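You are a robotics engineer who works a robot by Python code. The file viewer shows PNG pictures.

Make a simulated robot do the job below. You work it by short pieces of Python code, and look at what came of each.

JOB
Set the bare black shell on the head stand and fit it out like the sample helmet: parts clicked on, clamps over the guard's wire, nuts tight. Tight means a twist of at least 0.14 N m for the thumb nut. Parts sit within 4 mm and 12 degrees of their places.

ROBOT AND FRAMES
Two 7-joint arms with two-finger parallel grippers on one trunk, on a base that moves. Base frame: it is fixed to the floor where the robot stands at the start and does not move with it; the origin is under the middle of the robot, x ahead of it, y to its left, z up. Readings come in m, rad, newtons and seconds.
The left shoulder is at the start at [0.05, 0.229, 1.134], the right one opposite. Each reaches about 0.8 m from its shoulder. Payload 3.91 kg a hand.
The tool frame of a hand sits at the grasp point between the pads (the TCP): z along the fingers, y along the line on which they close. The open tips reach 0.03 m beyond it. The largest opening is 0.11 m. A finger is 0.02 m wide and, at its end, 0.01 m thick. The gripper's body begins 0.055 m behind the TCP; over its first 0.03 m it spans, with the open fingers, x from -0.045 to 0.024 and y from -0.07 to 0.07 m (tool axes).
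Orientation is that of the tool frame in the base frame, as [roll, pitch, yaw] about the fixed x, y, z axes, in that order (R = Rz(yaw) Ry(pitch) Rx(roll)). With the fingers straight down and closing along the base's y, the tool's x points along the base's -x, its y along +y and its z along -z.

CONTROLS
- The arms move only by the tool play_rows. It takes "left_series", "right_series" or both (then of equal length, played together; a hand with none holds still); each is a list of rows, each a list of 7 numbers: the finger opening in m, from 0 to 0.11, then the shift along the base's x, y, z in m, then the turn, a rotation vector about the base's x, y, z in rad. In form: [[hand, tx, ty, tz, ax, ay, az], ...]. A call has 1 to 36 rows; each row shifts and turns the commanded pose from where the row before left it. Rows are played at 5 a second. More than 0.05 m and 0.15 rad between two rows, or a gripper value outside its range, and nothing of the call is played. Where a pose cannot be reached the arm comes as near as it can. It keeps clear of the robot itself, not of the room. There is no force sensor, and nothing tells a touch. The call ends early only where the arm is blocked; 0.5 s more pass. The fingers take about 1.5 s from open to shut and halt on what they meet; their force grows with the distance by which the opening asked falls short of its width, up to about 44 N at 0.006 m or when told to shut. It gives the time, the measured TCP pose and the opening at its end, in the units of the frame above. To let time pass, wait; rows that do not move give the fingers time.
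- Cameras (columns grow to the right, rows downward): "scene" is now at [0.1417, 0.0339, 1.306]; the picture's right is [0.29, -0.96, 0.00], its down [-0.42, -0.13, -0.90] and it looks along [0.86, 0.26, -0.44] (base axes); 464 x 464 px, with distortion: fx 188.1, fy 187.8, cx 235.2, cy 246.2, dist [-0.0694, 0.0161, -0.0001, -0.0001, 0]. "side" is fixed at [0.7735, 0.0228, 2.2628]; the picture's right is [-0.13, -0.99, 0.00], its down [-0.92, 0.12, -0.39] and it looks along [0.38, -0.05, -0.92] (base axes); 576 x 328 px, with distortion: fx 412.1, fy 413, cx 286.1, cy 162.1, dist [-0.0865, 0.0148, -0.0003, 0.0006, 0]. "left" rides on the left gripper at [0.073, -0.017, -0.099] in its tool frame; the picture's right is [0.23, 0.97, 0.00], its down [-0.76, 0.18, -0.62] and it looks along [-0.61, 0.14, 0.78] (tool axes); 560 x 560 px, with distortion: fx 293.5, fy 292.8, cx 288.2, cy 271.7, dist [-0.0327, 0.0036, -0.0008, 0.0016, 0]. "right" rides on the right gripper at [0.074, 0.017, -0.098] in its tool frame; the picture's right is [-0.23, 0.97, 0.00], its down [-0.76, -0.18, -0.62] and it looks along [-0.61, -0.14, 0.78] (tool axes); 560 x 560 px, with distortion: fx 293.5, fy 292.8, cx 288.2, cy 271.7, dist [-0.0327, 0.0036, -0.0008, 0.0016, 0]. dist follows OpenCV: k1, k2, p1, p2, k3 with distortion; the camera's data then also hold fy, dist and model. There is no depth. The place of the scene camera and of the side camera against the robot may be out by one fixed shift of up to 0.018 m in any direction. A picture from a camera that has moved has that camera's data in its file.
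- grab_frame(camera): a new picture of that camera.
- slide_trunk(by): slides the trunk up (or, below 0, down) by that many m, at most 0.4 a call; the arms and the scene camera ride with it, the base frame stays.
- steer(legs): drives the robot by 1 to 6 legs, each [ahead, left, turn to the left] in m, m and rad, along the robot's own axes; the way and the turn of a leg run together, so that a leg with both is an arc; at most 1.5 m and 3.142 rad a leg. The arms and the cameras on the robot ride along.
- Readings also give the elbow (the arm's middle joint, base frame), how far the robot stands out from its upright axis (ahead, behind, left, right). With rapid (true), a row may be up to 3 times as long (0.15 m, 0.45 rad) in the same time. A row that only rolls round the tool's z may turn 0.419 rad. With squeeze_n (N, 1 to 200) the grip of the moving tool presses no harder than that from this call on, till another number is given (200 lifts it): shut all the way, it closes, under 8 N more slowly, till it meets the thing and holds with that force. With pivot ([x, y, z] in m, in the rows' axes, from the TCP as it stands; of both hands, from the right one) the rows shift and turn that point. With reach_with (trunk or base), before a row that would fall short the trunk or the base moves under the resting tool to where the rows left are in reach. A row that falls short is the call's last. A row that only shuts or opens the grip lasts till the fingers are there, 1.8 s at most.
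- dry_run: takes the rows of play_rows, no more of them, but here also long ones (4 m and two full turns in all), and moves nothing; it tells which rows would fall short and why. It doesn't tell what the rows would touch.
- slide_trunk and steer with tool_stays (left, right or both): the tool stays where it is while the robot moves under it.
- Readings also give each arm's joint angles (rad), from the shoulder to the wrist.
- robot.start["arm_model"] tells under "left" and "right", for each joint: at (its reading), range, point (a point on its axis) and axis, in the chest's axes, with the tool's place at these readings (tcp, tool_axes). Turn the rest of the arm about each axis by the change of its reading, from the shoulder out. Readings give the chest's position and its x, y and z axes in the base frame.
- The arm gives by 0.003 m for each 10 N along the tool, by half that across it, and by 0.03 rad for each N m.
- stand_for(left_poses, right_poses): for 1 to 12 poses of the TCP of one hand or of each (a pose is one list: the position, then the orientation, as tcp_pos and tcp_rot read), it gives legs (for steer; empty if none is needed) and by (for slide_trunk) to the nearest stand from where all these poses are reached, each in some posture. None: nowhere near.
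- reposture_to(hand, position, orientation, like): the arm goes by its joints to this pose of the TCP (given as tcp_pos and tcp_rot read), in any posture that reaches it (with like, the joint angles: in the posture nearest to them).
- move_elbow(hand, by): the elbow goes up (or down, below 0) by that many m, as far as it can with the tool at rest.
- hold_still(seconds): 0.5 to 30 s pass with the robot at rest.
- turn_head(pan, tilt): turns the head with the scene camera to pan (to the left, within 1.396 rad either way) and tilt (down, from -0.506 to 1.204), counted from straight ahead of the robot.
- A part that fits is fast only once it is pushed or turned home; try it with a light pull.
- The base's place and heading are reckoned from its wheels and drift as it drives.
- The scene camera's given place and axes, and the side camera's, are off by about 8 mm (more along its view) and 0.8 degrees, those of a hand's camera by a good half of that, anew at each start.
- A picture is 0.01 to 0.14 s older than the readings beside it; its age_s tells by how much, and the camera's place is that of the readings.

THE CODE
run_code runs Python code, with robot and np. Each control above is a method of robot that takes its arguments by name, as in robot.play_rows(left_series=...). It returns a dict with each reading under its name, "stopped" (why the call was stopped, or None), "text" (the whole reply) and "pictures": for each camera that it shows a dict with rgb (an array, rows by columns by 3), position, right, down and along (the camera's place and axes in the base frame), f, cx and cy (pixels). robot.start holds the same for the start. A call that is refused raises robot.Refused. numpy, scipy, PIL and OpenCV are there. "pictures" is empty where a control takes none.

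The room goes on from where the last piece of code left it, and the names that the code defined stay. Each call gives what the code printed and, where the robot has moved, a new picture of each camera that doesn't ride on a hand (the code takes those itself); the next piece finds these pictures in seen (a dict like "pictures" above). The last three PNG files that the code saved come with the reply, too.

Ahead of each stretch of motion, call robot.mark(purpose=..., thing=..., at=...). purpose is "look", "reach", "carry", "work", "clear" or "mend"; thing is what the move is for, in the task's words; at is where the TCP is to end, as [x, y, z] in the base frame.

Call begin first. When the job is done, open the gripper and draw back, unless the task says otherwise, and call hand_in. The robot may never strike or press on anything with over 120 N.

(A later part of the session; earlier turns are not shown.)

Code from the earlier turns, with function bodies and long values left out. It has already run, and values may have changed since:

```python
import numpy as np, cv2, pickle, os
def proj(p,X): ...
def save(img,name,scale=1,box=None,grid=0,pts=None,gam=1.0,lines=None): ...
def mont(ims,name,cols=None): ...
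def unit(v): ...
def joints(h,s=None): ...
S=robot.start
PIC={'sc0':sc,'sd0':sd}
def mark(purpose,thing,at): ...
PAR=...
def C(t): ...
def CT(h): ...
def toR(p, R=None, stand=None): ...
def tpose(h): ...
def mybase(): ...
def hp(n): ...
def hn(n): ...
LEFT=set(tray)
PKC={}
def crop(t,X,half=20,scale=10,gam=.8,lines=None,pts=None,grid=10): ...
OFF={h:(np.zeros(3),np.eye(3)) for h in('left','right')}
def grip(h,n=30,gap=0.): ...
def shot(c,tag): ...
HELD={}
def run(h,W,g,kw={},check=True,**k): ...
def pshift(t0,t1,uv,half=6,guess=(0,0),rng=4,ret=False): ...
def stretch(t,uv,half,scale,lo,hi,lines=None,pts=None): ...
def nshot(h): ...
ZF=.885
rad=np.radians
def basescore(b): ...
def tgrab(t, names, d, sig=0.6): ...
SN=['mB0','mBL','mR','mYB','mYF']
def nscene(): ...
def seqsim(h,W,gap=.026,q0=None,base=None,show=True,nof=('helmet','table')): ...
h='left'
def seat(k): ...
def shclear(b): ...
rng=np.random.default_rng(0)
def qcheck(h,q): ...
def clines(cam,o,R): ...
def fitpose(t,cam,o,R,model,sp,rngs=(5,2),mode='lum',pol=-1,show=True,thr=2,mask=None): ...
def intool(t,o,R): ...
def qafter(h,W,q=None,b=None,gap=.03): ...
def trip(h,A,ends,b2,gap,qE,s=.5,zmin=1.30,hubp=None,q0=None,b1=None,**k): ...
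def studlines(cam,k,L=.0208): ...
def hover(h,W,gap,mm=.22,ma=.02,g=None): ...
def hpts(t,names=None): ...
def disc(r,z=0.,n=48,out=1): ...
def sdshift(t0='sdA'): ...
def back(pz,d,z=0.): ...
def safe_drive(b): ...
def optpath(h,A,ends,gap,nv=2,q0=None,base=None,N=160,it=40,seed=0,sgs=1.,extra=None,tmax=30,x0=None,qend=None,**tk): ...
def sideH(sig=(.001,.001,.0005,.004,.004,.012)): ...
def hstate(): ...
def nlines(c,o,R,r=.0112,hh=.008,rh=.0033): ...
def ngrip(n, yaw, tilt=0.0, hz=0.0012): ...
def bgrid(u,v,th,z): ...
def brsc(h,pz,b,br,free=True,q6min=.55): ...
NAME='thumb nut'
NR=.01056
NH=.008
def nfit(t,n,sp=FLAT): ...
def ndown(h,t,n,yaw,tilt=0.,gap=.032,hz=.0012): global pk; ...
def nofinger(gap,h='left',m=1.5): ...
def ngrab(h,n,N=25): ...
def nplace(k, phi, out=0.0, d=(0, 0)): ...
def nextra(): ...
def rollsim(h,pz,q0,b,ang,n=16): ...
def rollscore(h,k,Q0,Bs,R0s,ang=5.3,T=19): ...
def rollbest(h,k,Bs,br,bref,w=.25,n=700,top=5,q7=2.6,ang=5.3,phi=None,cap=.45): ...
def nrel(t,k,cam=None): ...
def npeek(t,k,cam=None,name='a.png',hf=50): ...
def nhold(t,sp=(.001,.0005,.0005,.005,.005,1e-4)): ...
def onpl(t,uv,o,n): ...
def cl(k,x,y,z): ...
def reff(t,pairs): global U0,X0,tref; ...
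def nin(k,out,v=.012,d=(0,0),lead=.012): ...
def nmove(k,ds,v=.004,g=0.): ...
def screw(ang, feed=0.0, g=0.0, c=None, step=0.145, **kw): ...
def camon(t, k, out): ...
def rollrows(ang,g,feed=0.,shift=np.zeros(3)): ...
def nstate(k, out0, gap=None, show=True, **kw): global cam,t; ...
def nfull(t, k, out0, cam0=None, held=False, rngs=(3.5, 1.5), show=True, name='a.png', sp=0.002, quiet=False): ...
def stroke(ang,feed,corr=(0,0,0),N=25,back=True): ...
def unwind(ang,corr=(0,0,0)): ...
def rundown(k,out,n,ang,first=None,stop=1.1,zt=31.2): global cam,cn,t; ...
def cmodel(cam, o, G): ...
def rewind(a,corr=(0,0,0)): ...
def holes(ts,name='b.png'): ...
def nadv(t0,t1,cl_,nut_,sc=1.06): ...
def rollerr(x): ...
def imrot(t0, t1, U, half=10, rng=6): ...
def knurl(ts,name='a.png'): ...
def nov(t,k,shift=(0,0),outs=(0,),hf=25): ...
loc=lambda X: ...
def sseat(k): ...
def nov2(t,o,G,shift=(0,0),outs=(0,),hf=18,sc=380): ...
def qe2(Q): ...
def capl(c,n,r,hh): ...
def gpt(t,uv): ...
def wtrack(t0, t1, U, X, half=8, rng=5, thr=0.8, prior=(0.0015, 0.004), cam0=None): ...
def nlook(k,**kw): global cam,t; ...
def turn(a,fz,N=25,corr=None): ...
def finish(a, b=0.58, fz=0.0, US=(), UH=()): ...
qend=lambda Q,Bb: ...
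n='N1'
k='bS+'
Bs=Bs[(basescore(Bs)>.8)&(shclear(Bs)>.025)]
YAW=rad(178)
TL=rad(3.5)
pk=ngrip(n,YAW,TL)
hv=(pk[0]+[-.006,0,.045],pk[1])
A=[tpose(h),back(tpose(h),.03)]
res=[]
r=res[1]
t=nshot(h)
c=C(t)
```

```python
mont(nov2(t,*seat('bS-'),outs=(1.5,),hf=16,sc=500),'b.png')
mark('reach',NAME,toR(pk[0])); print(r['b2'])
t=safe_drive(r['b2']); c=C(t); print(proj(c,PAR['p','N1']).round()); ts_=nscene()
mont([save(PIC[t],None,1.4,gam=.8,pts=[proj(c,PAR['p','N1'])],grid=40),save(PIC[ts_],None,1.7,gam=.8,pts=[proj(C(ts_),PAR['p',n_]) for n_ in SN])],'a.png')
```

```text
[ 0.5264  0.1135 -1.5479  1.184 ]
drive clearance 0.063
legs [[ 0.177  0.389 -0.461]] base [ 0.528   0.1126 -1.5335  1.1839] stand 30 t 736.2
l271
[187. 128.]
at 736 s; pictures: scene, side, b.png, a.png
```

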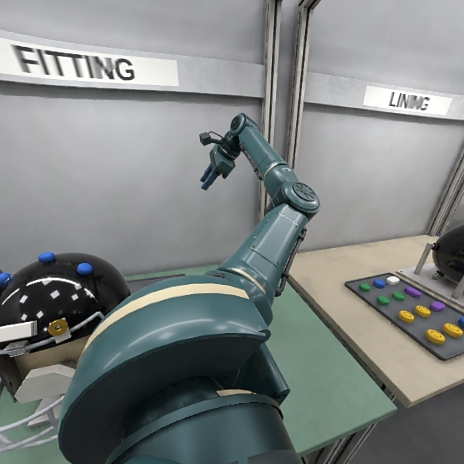

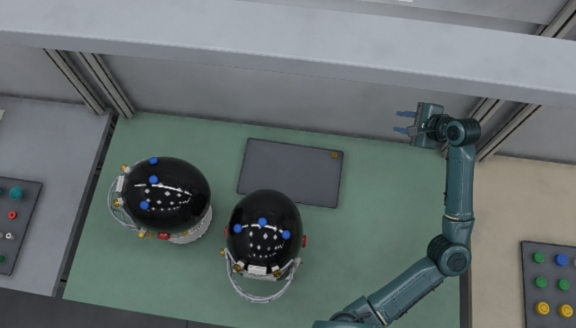

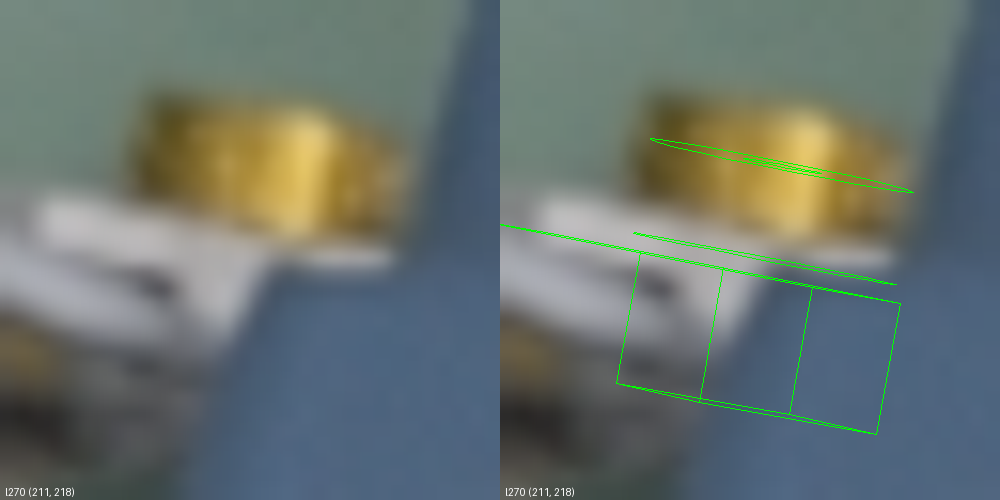

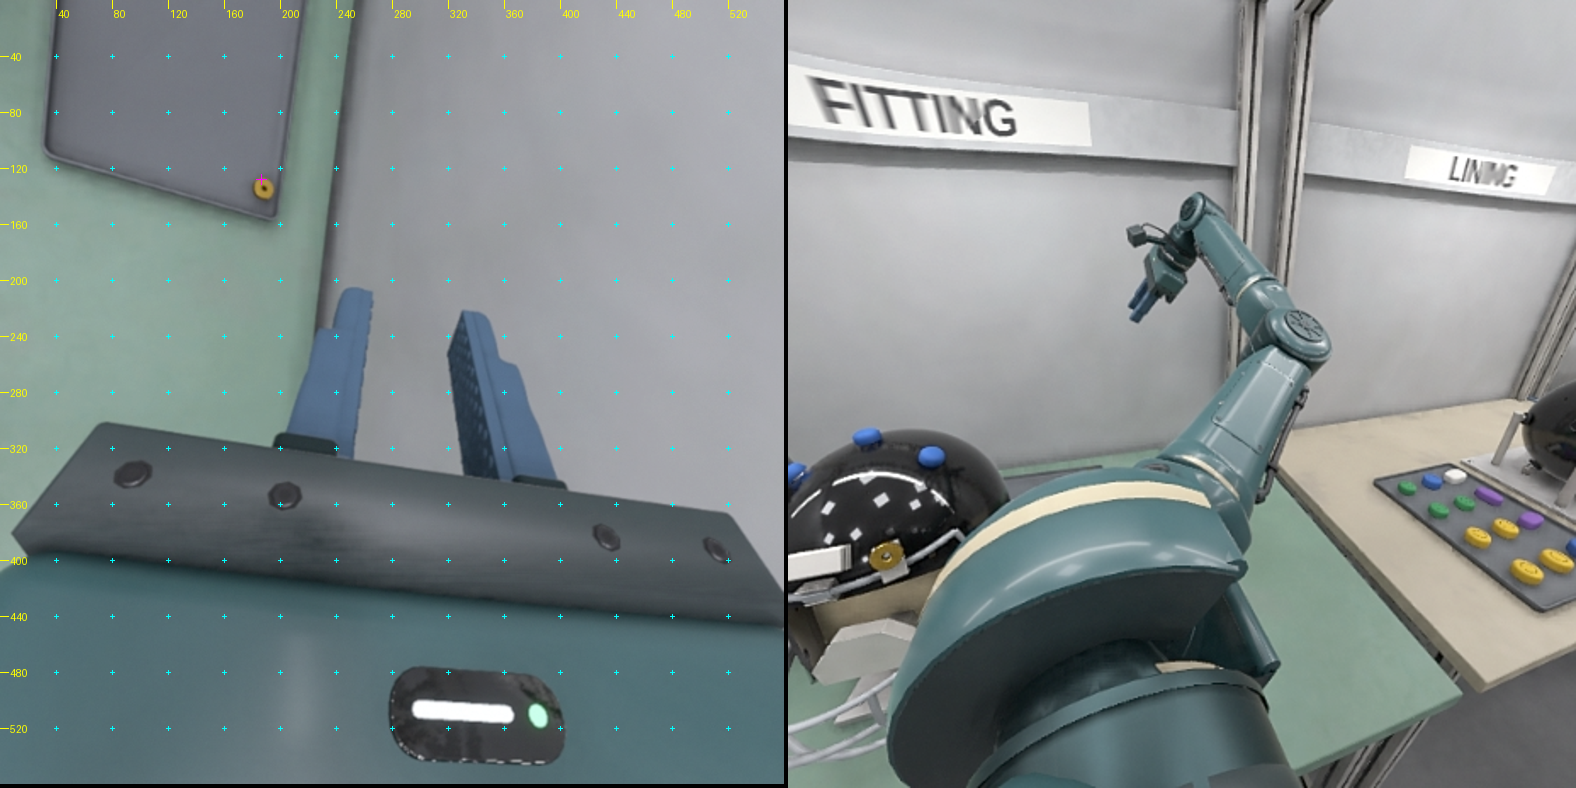

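```python
tgrab(t,['N1'],np.array([1,6]))
for tl in(2.5,3.5,4.5):
    s_,q_=brsc(h,ngrip(n,YAW,rad(tl)),mybase(),1,False); print(tl,s_,q_)
W,q,s=optpath(h,[tpose(h)],[hv,pk],.030,nv=1,it=40,tmax=25,m=1.0,arm=1.3,el=.9)
```

```text
N1 [1.  6.3] l271 1 rms 0.02 worst N1 [-0. -0.] | nuis [-0. -0. -0.] [ 0. -0.  0.]
base [ 0.5257  0.116  -1.5268  1.1839] sd [2.7 7.7 9.4]
2.5 0.28283057534869105 [1.0676 1.309  2.0955 0.5669 1.626  1.4062 2.7191]
3.5 0.3127282878217903 [1.2385 1.3047 2.0562 0.6202 1.5141 1.3507 2.6892]
4.5 0.3405766598967741 [1.2734 1.2842 2.023  0.6683 1.5282 1.333  2.6614]
1.00 m 1.01 arm 2.13 self 7.24 body 2.48 fing 3.46 err 1.46 el 0.93 rows 13 q [1.5  1.34 2.03 0.62 1.29 1.28 2.7 ]
at 736 s; pictures: none, as the robot has not moved
```

```python
t=hover(h,W[:-1],.030)
c=C(t); u=proj(c,PAR['p','N1']); print(u)
save(PIC[t],'a.png',1.6,gam=.8,pts=[u],grid=40)
```

```text
1 m 0.42 arm 0.107 self 7.19 err 1.5 [1.73 0.87 1.17 1.02 1.35 1.57 2.01] {}
2 m 0.37 arm 0.059 self 8.18 err 1.5 [1.63 1.26 1.72 0.74 1.44 1.39 2.63] {}
left at [1.3309 0.107  0.9609] meas-cmd mm [ 1.   0.3 -0.9] deg [ 0.2  -0.07  0.1 ] gap 0.0303 q [1.66 1.27 1.72 0.73 1.41 1.38 2.64] elb [1.04 0.   1.19] cz 1.1839
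q diff [ 0.03  0.01 -0.   -0.02 -0.03 -0.01  0.01] margin 0.36
l272
[290.7639 199.05  ]
at 739 s; pictures: scene, side, a.png
```

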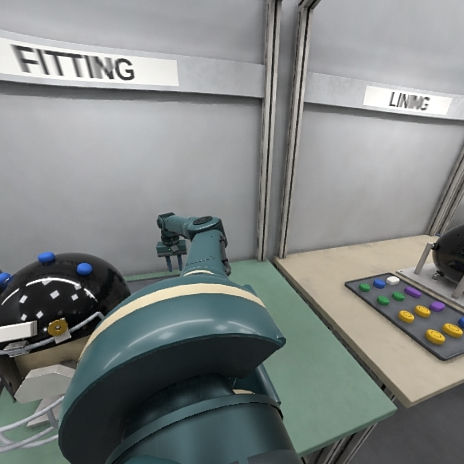

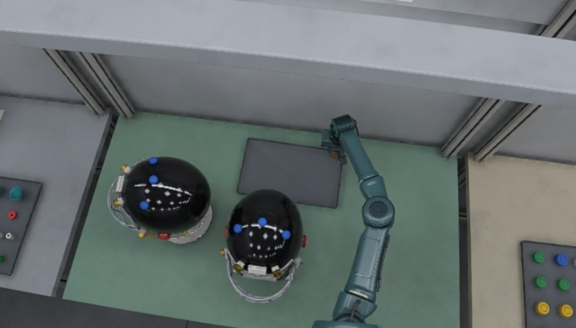

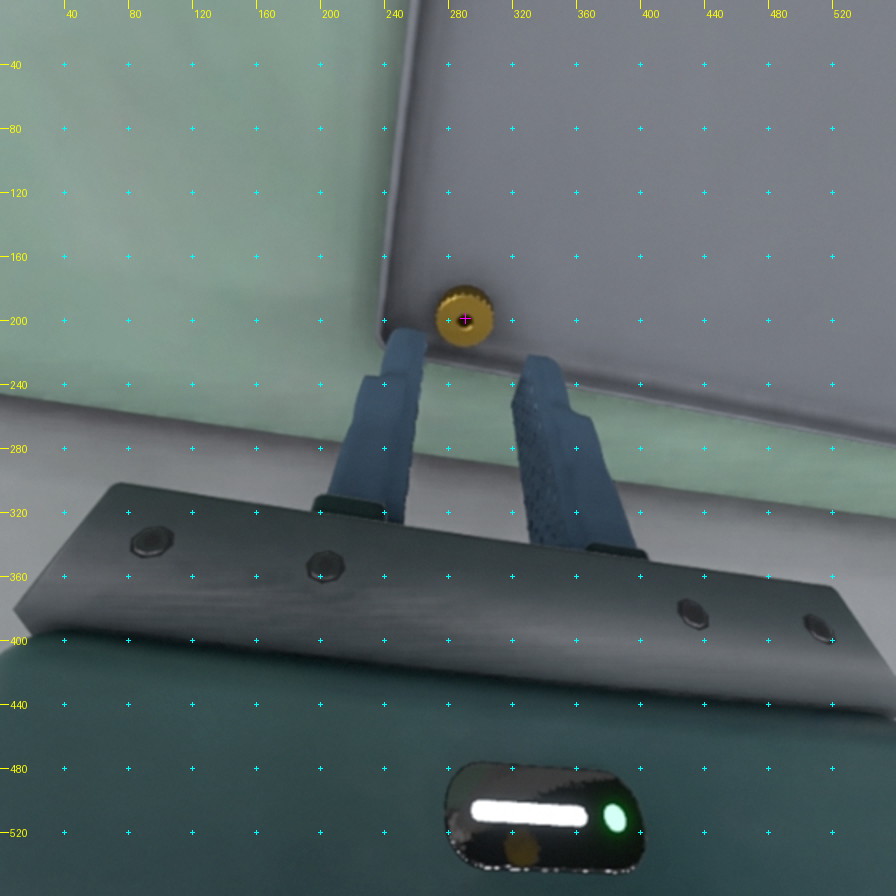

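```python
tgrab(t,['N1'],np.array([0,-1])); c=C(t); o,R_,U=nfit(t,'N1'); pk=ngrip(n,YAW,TL); pk=(pk[0]+np.r_[(o-PAR['p',n])[:2],0],pk[1])
def foot(pz,gap,z):
    L=[]
    for s in(1,-1):
        P_=np.array([[-.01,gap/2,0],[.01,gap/2,0],[.01,gap/2+.0105,0],[-.01,gap/2+.0105,0],[-.01,gap/2,0]])*[1,s,1]; X=pz[0]+P_@pz[1].T; X=X+np.outer((z-X[:,2])/pz[1][2,2],pz[1][:,2]); L.append(proj(c,X))
    return L
mont([crop(t,(280,200),55,7,.8,lines=foot(pk,.030,ZF+z)+nlines(c,o,R_)[:1],grid=0) for z in(.001,.011)],'a.png')
```

```text
N1 [-0.9 -1.4] l272 1 rms 0.06 worst N1 [0.  0.1] | nuis [0.1 0.2 0. ] [-0.01  0.    0.  ]
base [ 0.5265  0.1162 -1.5264  1.1839] sd [2.2 7.6 9.3]
l272 n 48/48 res 0.37 d mm [-0.45  0.    0.57] deg [ 0. -0.  0.] sd [0.11 0.05 0.19 0.01 0.01 0.01]
at 739 s; pictures: a.png
```

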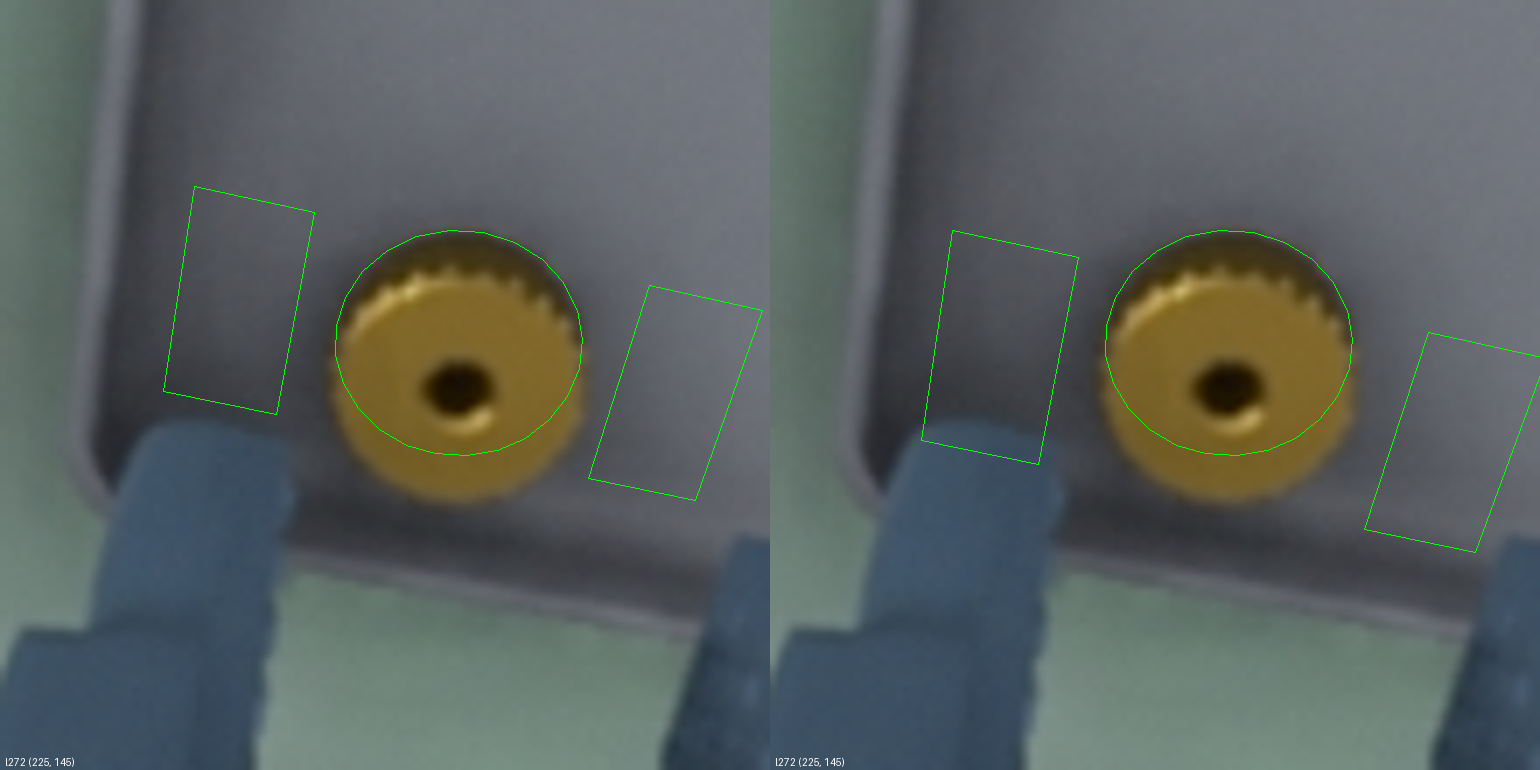

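```python
t=ndown(h,t,'N1',YAW,TL,gap=.030,hz=.001)
```

```text
l272 n 48/48 res 0.37 d mm [-0.45  0.    0.57] deg [ 0. -0.  0.] sd [0.11 0.05 0.19 0.01 0.01 0.01]
offset cmd-true mm [-0.5 -1.  -0. ] deg [-0.14  0.1  -0.15]
left at [1.3348 0.1054 0.9156] meas-cmd mm [ 0.4  0.3 -0.9] deg [ 0.17 -0.16 -0.13] gap 0.0303 q [1.54 1.34 2.03 0.62 1.25 1.26 2.7 ] elb [1.04 0.02 1.17] cz 1.1839
l273 n 47/48 res 0.30 d mm [-1.55 -0.46  1.3 ] deg [-0. -0. -0.] sd [0.22 0.05 0.29 0.01 0.01 0.01]
nut in tool [ 1.37 -0.12 28.63] axis [-0.062  0.001 -0.998]
at 741 s; pictures: scene, side, a.png
```

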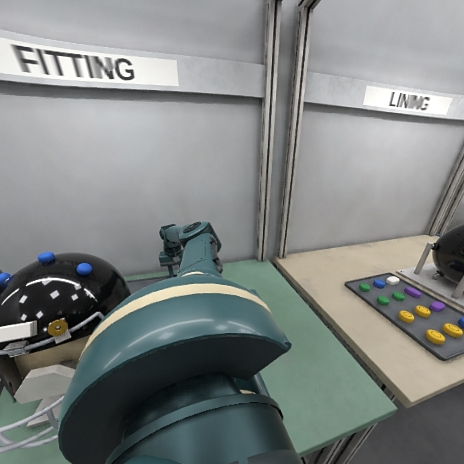

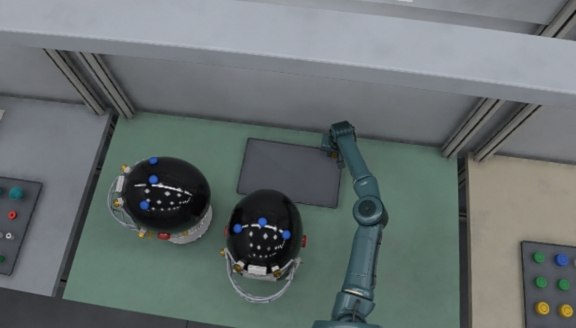

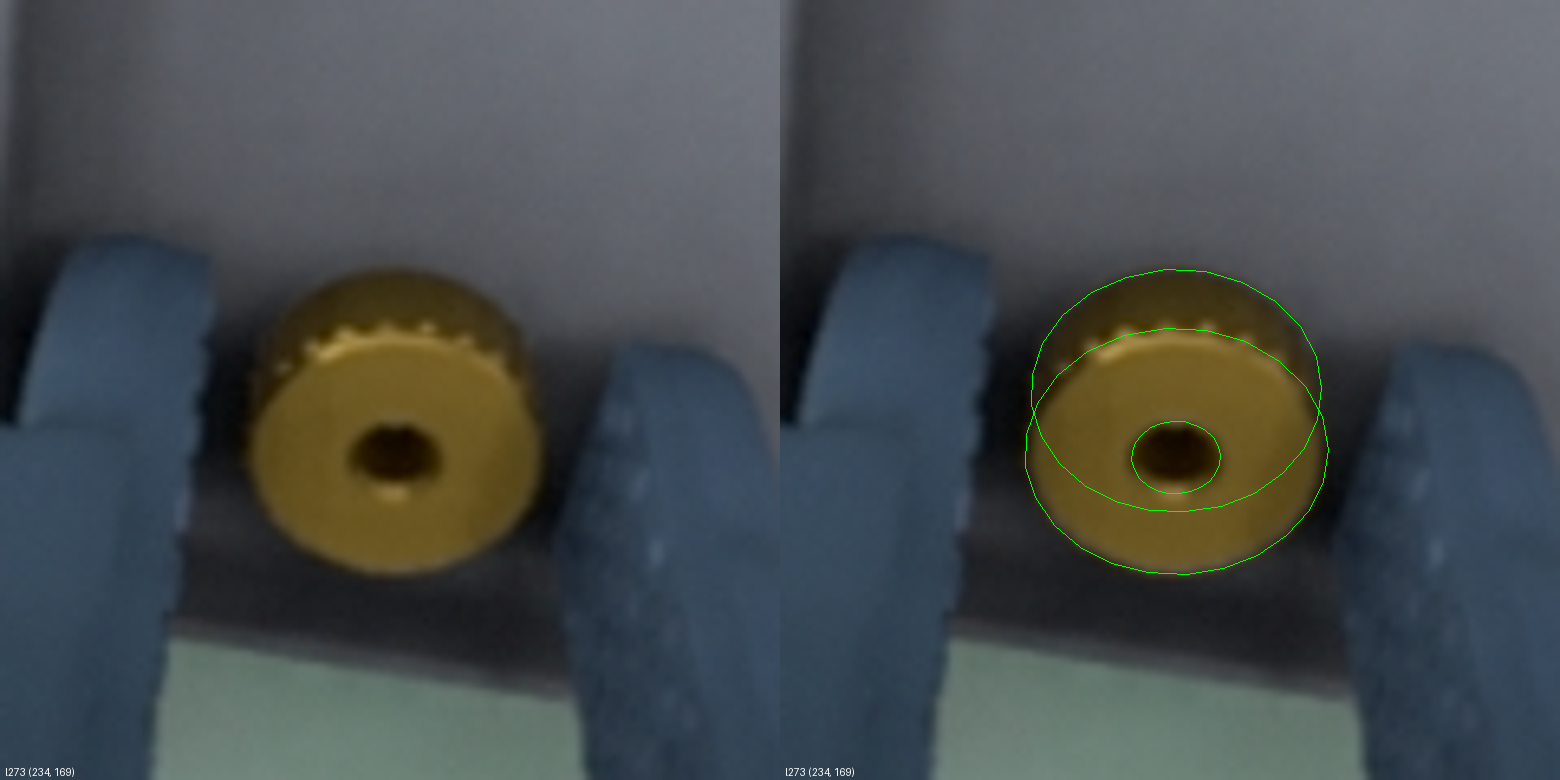

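```python
o,R_,U=fitpose(t,C(t),np.r_[PAR['p',n][:2],ZF],np.eye(3),disc(NR+.00015,NH),[.004,.004,.00005,1e-4,1e-4,1e-4],mode='yel2',mask=nofinger(.03)); cF=intool(t,o,R_); print(cF[0]*1e3,cF[1][:,2]); HELD[h]=cF; tpre=t
grip(h,25); g=S[h+'_finger_gap']; t=nshot(h); LEFT.discard(n); PKC.clear(); print('gap',g,'nut shift px',pshift(tpre,t,(295,240),10).round(2),pshift(tpre,t,(295,217),8).round(2))
z=unit(cF[1][:,2]*[1,0,1]); F=np.c_[np.cross([0,1.,0],z),[0,1.,0],z]
c1,F1,U=fitpose(t,CT(h),cF[0]*[1,0,1],F,disc(NR+.00015,NH),[.002,.002,.0001,.002,.002,1e-4],mode='yel2',mask=nofinger(g)); print((c1*1e3).round(2),F1[:,2].round(3)); HELD[h]=(c1*[1,0,1],F)
mont([crop(t,proj(CT(h),c1),50,7.5,.8,grid=0),crop(t,proj(CT(h),c1),50,7.5,.8,lines=nlines(CT(h),*HELD[h]),grid=0)],'a.png')
```

```text
l273 n 45/48 res 0.26 d mm [-0.61 -0.19  0.  ] deg [-0. -0. -0.] sd [0.06 0.04 0.05 0.01 0.01 0.01]
[ 0.1147  0.2066 30.5832] [-0.0625  0.0006 -0.998 ]
gap 0.0209 nut shift px [-0.6   0.33] [-0.33  0.24]
l274 n 25/48 res 0.33 d mm [0.12 0.1  0.08] deg [-0.  -0.1 -0. ] sd [0.09 0.08 0.1  0.11 0.11 0.01]
[-0.01  0.1  30.51] [-0.06   0.    -0.998]
at 742 s; pictures: scene, side, a.png
```

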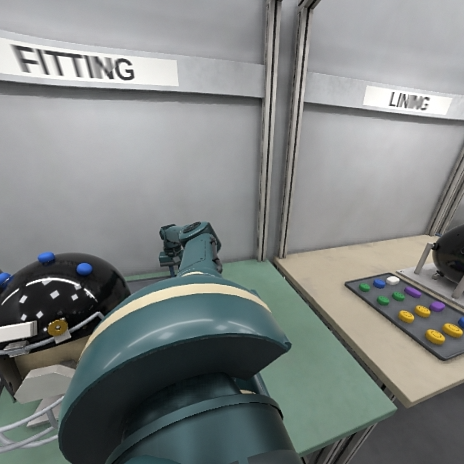

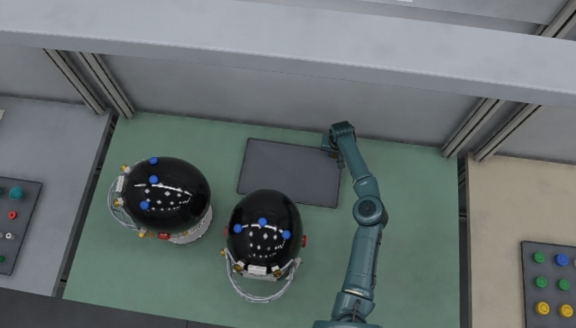

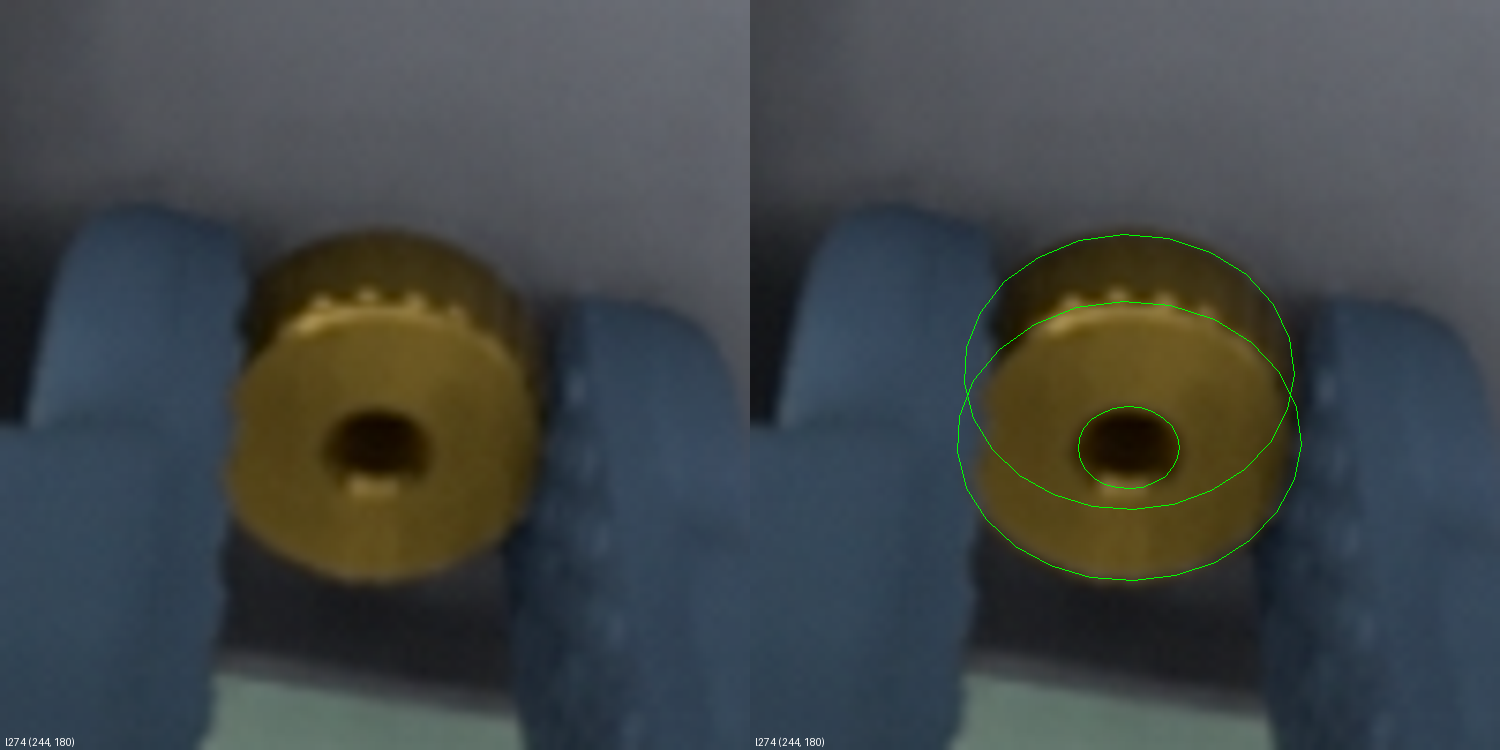

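```python
OFF[h]=(np.zeros(3),np.eye(3)); k='bS+'
Bs=bgrid(np.arange(.2,.54,.03),np.arange(-.2,.4,.04),[-1.3,-1.45,-1.53,-1.65],[1.184]); Bs=Bs[(basescore(Bs)>.8)&(shclear(Bs)>.025)]; print(len(Bs))
opts=rollbest(h,k,Bs,0,mybase(),n=1500,top=6,q7=2.7,ang=5.7,cap=.38)
```

```text
704
  br0 0.39 b [ 0.32  0.12 -1.53  1.18] phi 112 [ 2.3   0.77  2.18  2.07  1.64 -1.23  2.7 ] -> [ 2.39  0.81  2.16  2.07  1.59 -1.31 -3.  ]
  br0 0.39 b [ 0.32  0.12 -1.53  1.18] phi 112 [ 2.58  0.89  2.11  2.07  1.51 -1.46  2.7 ] -> [ 2.49  0.85  2.14  2.07  1.55 -1.39 -3.  ]
  br0 0.41 b [ 0.32  0.12 -1.53  1.18] phi 112 [ 2.43  0.83  2.15  2.07  1.57 -1.34  2.7 ] -> [ 2.44  0.83  2.15  2.07  1.57 -1.34 -3.  ]
  br0 0.42 b [ 0.32  0.08 -1.53  1.18] phi 101 [ 1.54  0.45  2.1   2.1   2.15 -0.45  2.7 ] -> [ 2.09  0.73  2.12  2.1   1.64 -0.97 -2.74]
  br0 0.42 b [ 0.32  0.08 -1.53  1.18] phi 115 [ 1.99  0.69  2.13  2.1   1.69 -0.88  2.7 ] -> [ 2.16  0.76  2.11  2.1   1.6  -1.04 -2.99]
  br0 0.42 b [ 0.32  0.08 -1.53  1.18] phi 108 [ 1.65  0.51  2.12  2.1   1.99 -0.55  2.7 ] -> [ 2.11  0.74  2.12  2.1   1.63 -0.99 -2.85]
at 742 s; pictures: none, as the robot has not moved
```

```python
PH=rad(112); b2=np.array([.32,.10,-1.53,1.184]); ends=[nplace(k,PH,.045),nplace(k,PH,.007)]
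qE=np.array([2.2,.85,2.14,2.05,1.62,-1.2,2.7])
def qend(Q,Bb): return np.minimum(np.minimum(rollscore(h,k,Q,Bb,np.tile(ends[1][1],(len(Q),1,1)),5.3,13)[0]/.33,-Q[:,5]/.6),(Q[:,6]-2.3)/.2)
A=[tpose(h),(tpose(h)[0]+[-.002,0,.03],tpose(h)[1])]
res=[]
for s_,sd in[(.35,2),(.6,3)]:
    r=trip(h,A,ends,b2,.021,qE,s=s_,seed=sd,zmin=1.05,it=55,tmax=60,extra=nextra(),wd=.2,m=.9,arm=1.3,el=.85,qend=qend); res.append(r); print(r['s'],r['q'].round(2),r['qe'].round(2))
for r in res: rollsim(h,ends[1],r['qe'],r['b2'],5.4)
```

```text
cem 55 its best 0.875
m 2.15 arm 2.18 self 7.91 body 3.89 fing 2.67 err 1.42 el 1.06 rows 7 q [1.61 0.81 1.64 1.52 1.76 0.63 2.46]
m 1.06 arm 3.97 self 5.95 body 1.87 fing 1.52 err 1.36 el 3.60 rows 8 q [ 1.6   0.37  2.2   2.18  2.07 -0.6   2.66]
[1. 1. 1. 1. 1. 1.] b2 [ 0.35   0.098 -1.527  1.184] drive 0.18 hub [1.343 0.177 1.04 ] -> [1.166 0.159 1.04 ]
0.9963798525185724 [1.61 0.81 1.64 1.52 1.76 0.63 2.46] [ 1.6   0.37  2.2   2.18  2.07 -0.6   2.66]
cem 55 its best 0.876
m 1.40 arm 2.18 self 6.71 body 3.55 fing 3.75 err 1.15 el 1.06 rows 10 q [1.46 0.48 1.84 1.9  1.83 0.23 2.6 ]
m 1.02 arm 3.97 self 6.00 body 2.41 fing 1.36 err 1.24 el 4.32 rows 5 q [ 1.63  0.38  2.21  2.19  2.03 -0.63  2.68]
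[1. 1. 1. 1. 1. 1.] b2 [ 0.35   0.099 -1.525  1.184] drive 0.18 hub [1.246 0.169 1.02 ] -> [1.07  0.152 1.021]
1.0 [1.46 0.48 1.84 1.9  1.83 0.23 2.6 ] [ 1.63  0.38  2.21  2.19  2.03 -0.63  2.68]
roll m 2.38 arm 3.98 self 6.31 body 6.46 fing 5.00 err 1.50 el 4.83 rows 40 q [ 2.08  0.69  2.25  2.18  1.66 -1.12 -2.54] dq [ 0.48  0.32  0.05  0.   -0.41 -0.52 -5.2 ]
roll m 2.44 arm 3.98 self 6.37 body 6.46 fing 5.00 err 1.50 el 4.84 rows 40 q [ 2.09  0.69  2.25  2.19  1.66 -1.13 -2.54] dq [ 0.46  0.31  0.04  0.   -0.37 -0.5  -5.22]
at 742 s; pictures: none, as the robot has not moved
```

```python
r=res[0]
mark('carry',NAME,toR(ends[1][0]))
run(h,r['W1'],0.); qcheck(h,r['q']); print('gap',S[h+'_finger_gap'])
t=safe_drive(r['b2']); ts_=nscene()
mont([save(PIC[t],None,1.4,gam=.7,pts=hpts(t),grid=40),save(PIC[ts_],None,1.7,gam=.7,pts=[proj(C(ts_),PAR['p',n_]) for n_ in SN])],'a.png')
```

```text
left at [1.3268 0.1522 1.0411] meas-cmd mm [0.5 0.3 1.5] deg [ 0.01  0.05 -0.18] gap 0.0209 q [1.58 0.82 1.64 1.52 1.78 0.65 2.47] elb [ 0.98 -0.13  1.19] cz 1.1846
q diff [-0.04  0.    0.   -0.01  0.02  0.02  0.01] margin 0.53
gap 0.0209
drive clearance 0.051
legs [[ 0.01  -0.178 -0.   ]] base [ 0.344   0.0973 -1.5326  1.1855] stand 31 t 746.5
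l275
at 746 s; pictures: scene, side, a.png
```

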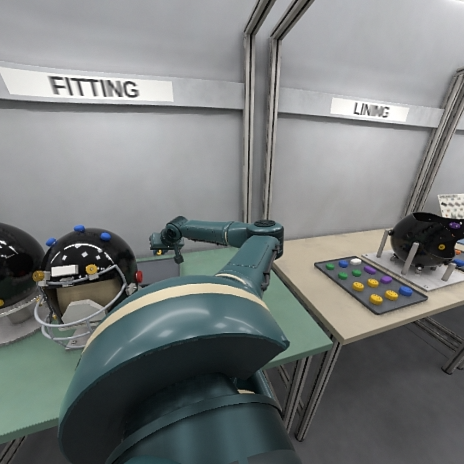

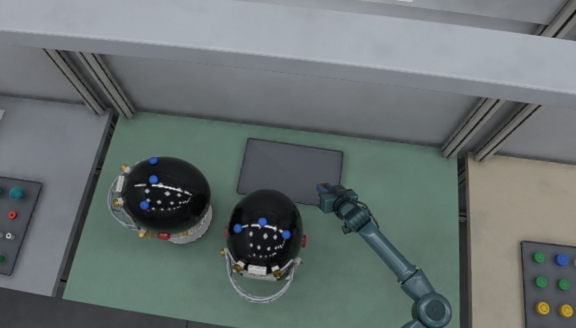

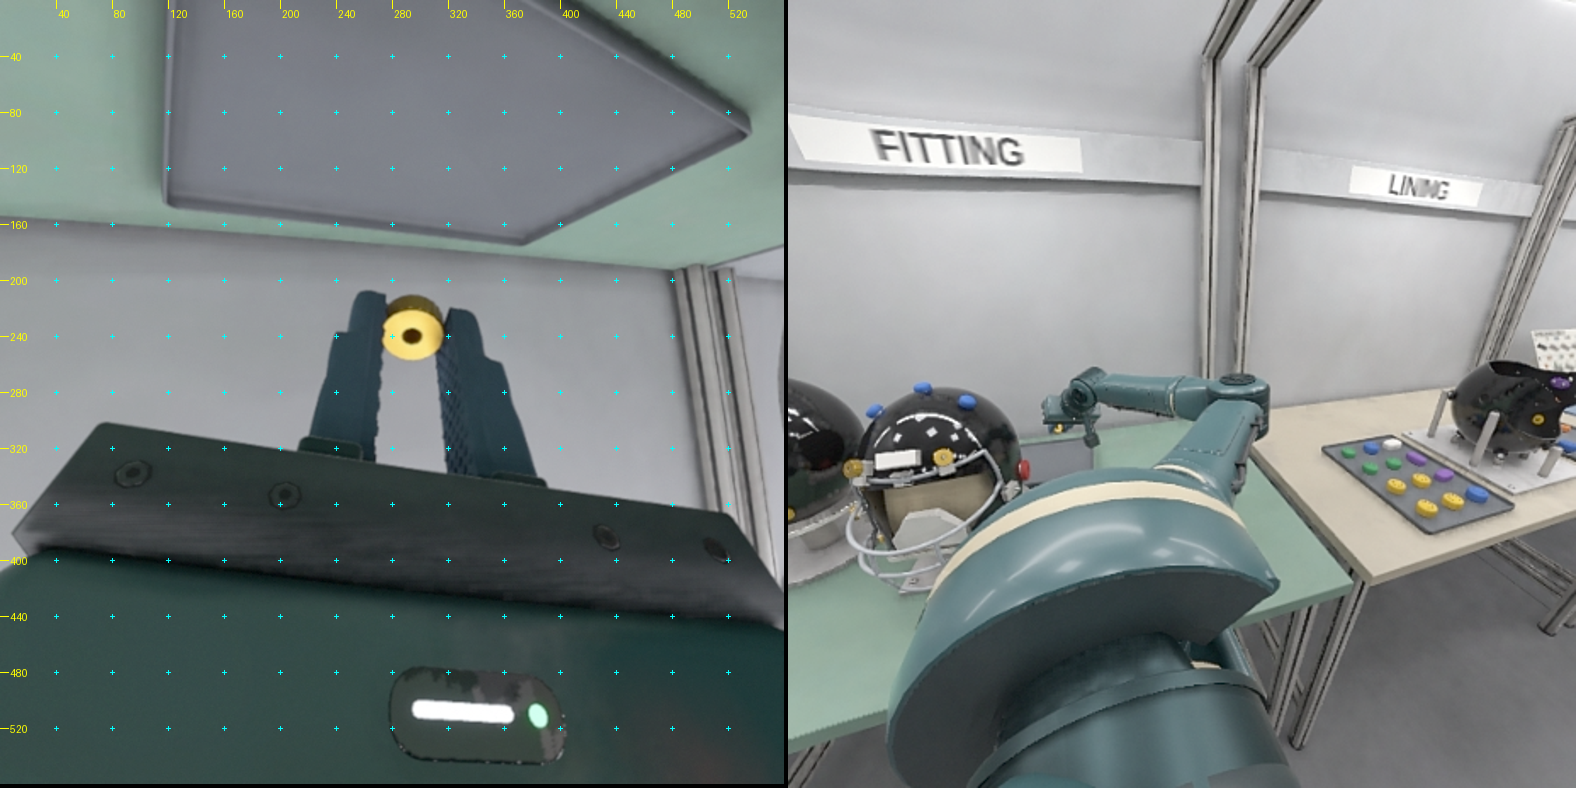

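```python
sideH(); cs=C(ts_); save(PIC[ts_],'a.png',7,box=(20,215,160,350),gam=.8,pts=[proj(cs,hp(n_)+hn(n_)*.006) for n_ in('v0','vS+','vS-','ear+')]+[proj(cs,cl(x,0,0,17)) for x in('bT+','bT-')]+[proj(cs,hp('bSt+'))],grid=10)
ends=[nplace(k,PH,.045),nplace(k,PH,.007)]
def qe2(Q): return qend(Q,np.tile(mybase(),(len(Q),1)))
cands=[optpath(h,[tpose(h)],ends,.021,nv=nv,it=45,tmax=25,seed=sd,extra=nextra(),m=.9,arm=1.3,qend=qe2) for sd,nv in[(0,1),(1,2)]]
for W,q,s in cands:
    print([qafter(h,W,joints(h)+rng.normal(0,.02,7)).round(2)[[0,4,5,6]].tolist() for i in range(5)])
```

```text
v0 [ 0.9 -1.2] 0.99 vS+ [ 0.7 -1.6] 0.98 vS- [ 1.9 -1.3] 0.98 -> [ 1.2 -1.5] yaw -0.5
1.00 m 1.06 arm 3.97 self 6.11 body 2.25 fing 1.08 err 1.17 el 3.54 rows 8 q [ 1.62  0.41  2.2   2.16  2.03 -0.62  2.68]
1.00 m 0.93 arm 3.97 self 6.24 body 1.83 fing 1.47 err 1.02 el 3.53 rows 8 q [ 1.68  0.45  2.21  2.16  1.96 -0.68  2.72]
[[1.62, 2.03, -0.62, 2.68], [1.59, 2.07, -0.59, 2.65], [1.62, 2.03, -0.62, 2.67], [1.62, 2.03, -0.62, 2.68], [1.63, 2.02, -0.63, 2.68]]
[[1.66, 1.98, -0.66, 2.71], [1.68, 1.96, -0.68, 2.72], [1.67, 1.97, -0.67, 2.72], [1.68, 1.96, -0.68, 2.72], [1.66, 1.98, -0.66, 2.71]]
at 746 s; pictures: a.png
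```

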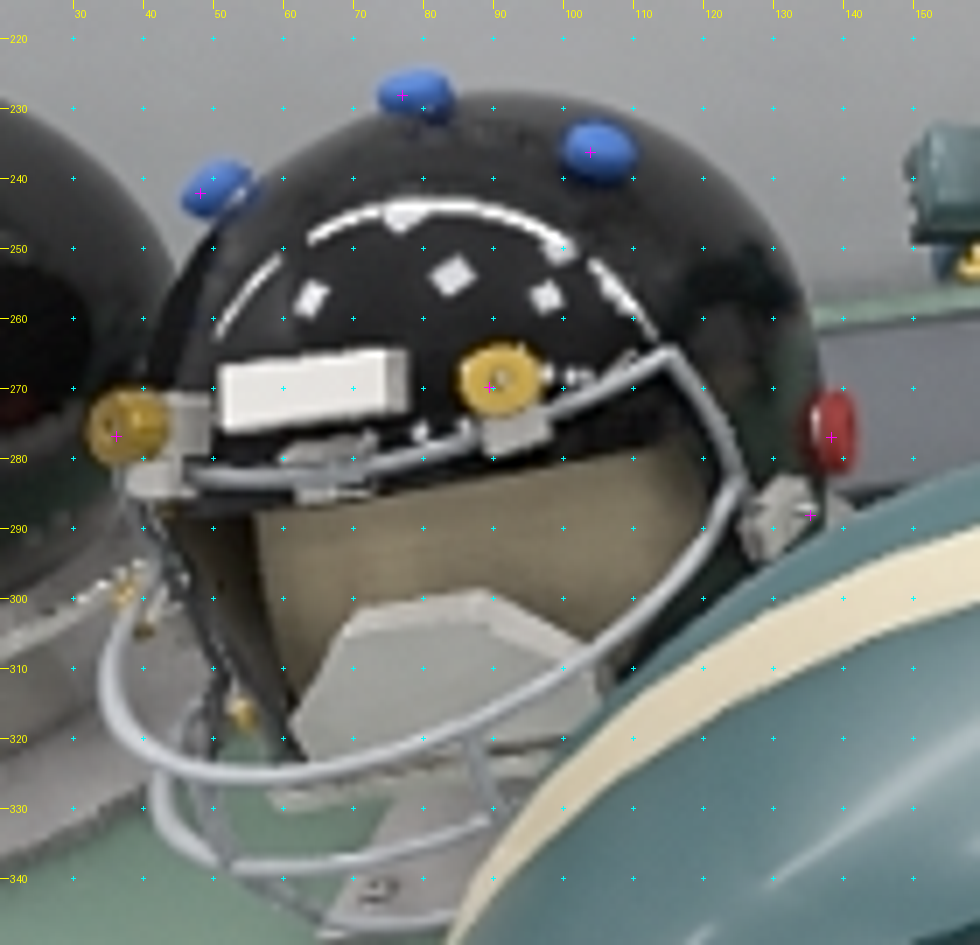

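```python
W,q,s=cands[1]
out_,q=seqsim(h,W[:-1],.021); assert min(o[0] for o in out_)>.15 and min(o[1] for o in out_)>.02
run(h,W[:-1],0.); qcheck(h,q); t=nshot(h); print(t)
c=C(t); o,G=seat(k)
mont([crop(t,(290,190),100,3.9,.8,grid=20),crop(t,(290,190),100,3.9,.8,lines=clines(c,o,G)[:2]+studlines(c,k)[:1]+nlines(CT(h),*HELD[h]),grid=0)],'a.png')
save(PIC[t],'b.png',2,gam=.7,grid=40,pts=hpts(t))
```

```text
1 m 0.54 arm 0.138 self 6.83 err 1.5 [1.43 0.52 1.82 1.9  1.97 0.33 2.46] {'helmet': (35.9, [24, 61, -55])}
2 m 0.37 arm 0.138 self 6.60 err 0.9 [ 1.9   0.49  2.    2.02  1.75 -0.41  2.52] {}
3 m 0.30 arm 0.099 self 6.23 err 1.5 [ 1.76  0.37  2.26  2.18  2.05 -0.79  2.64] {}
left at [0.8864 0.1337 1.0377] meas-cmd mm [-1.7  0.2  2. ] deg [-0.29 -0.11  0.03] gap 0.0209 q [ 1.69  0.3   2.24  2.19  2.15 -0.7   2.58] elb [ 0.66 -0.23  1.21] cz 1.1858
q diff [-0.07 -0.07 -0.03  0.01  0.09  0.09 -0.06] margin 0.32
l276
at 749 s; pictures: scene, side, a.png, b.png
```

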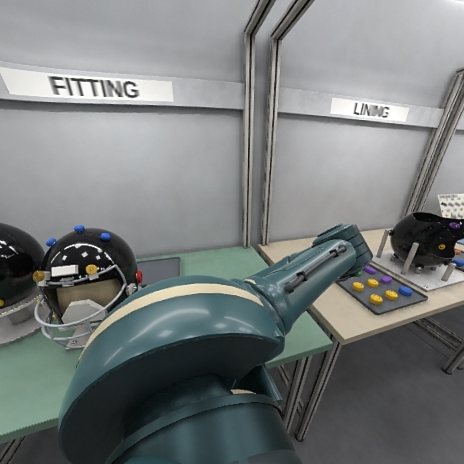

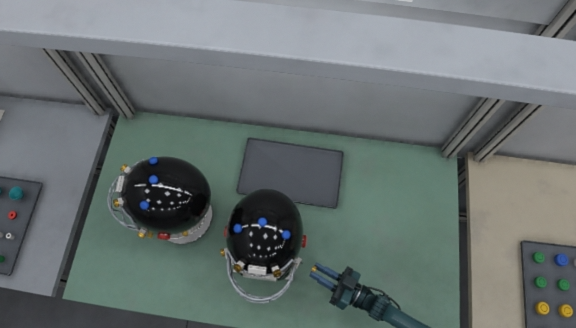

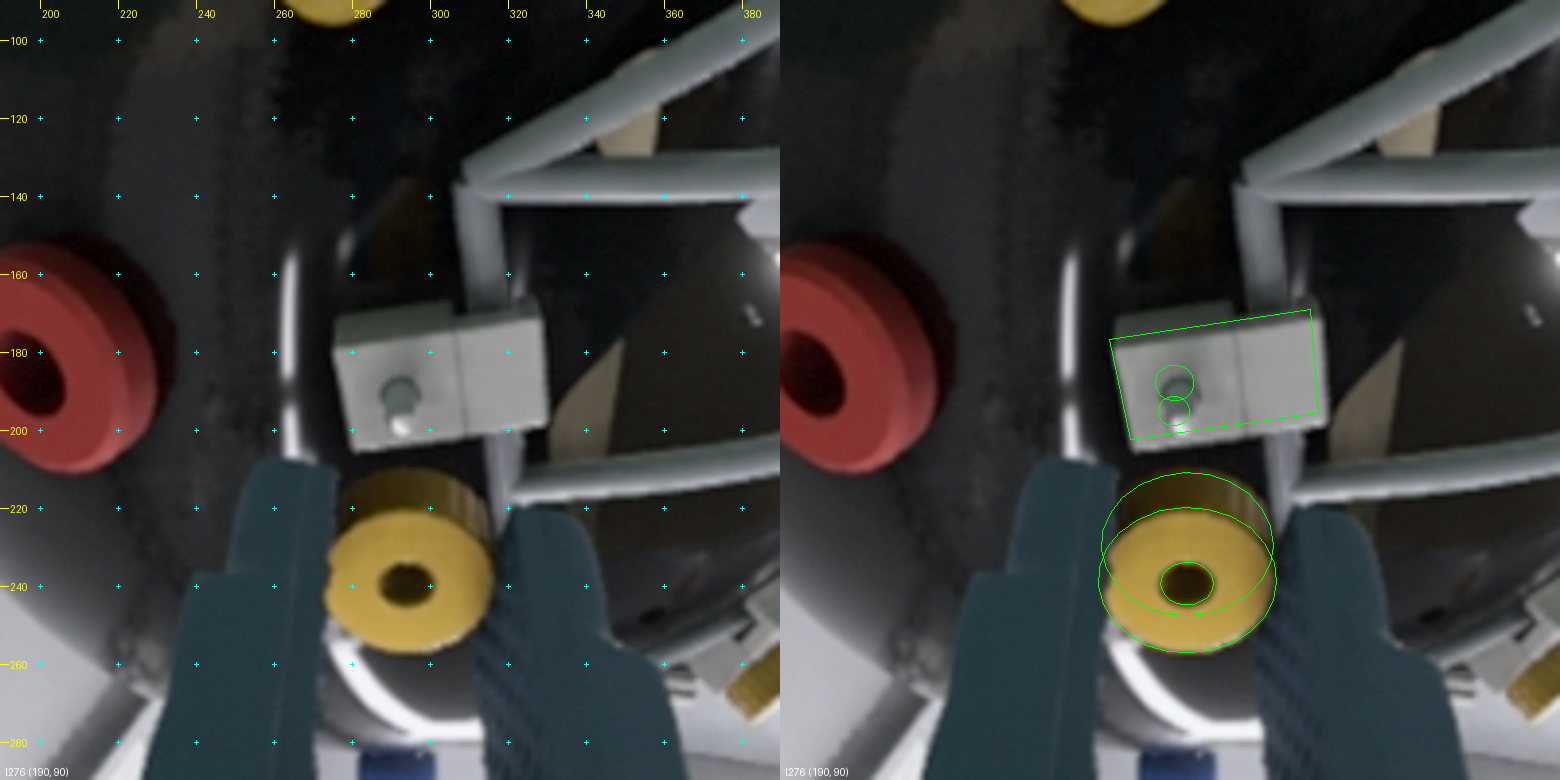

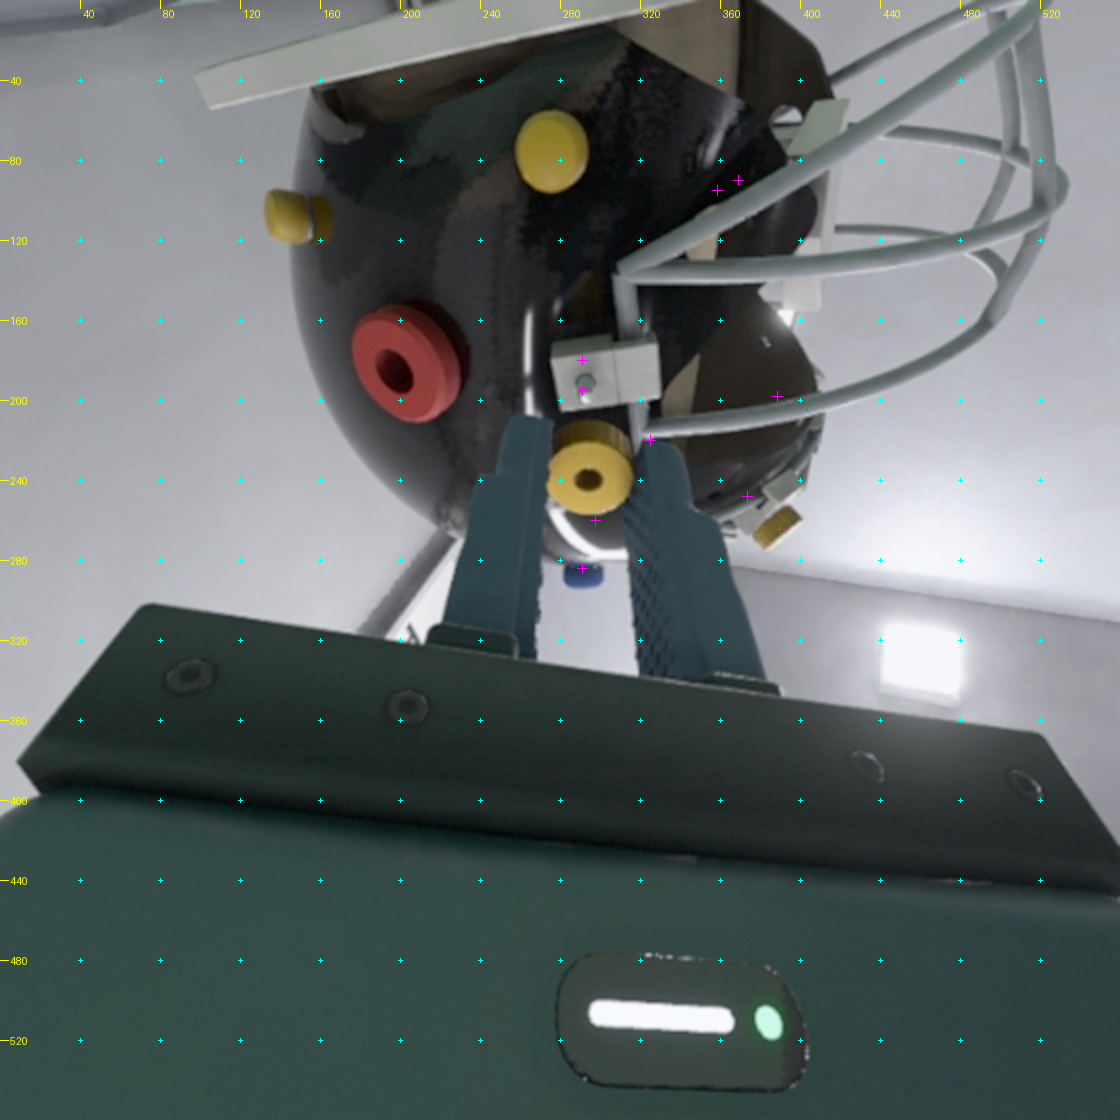

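```python
print(proj(c,hp('bSt+')).round(1),proj(c,cl(k,0,0,11.3)).round(1))
mont([stretch(t,(292,195),12,16,30,200),crop(t,proj(c,hp('snF+')),28,6.85,.8,lines=capl(c,'snF+',.009,.011),grid=10),crop(t,proj(c,hp('snB+'))+[-6,0],22,8.7,.8,lines=capl(c,'snB+',.009,.011),grid=10),crop(t,proj(c,cl('bT+',0,0,17)),20,9.6,.8,lines=nlines(c,cl('bT+',0,0,12.8),seat('bT+')[1])+clines(c,*seat('bT+'))[:1],grid=10)],'a.png')
```

```text
[291.  194.8] [290.8 187.9]
at 749 s; pictures: a.png
```

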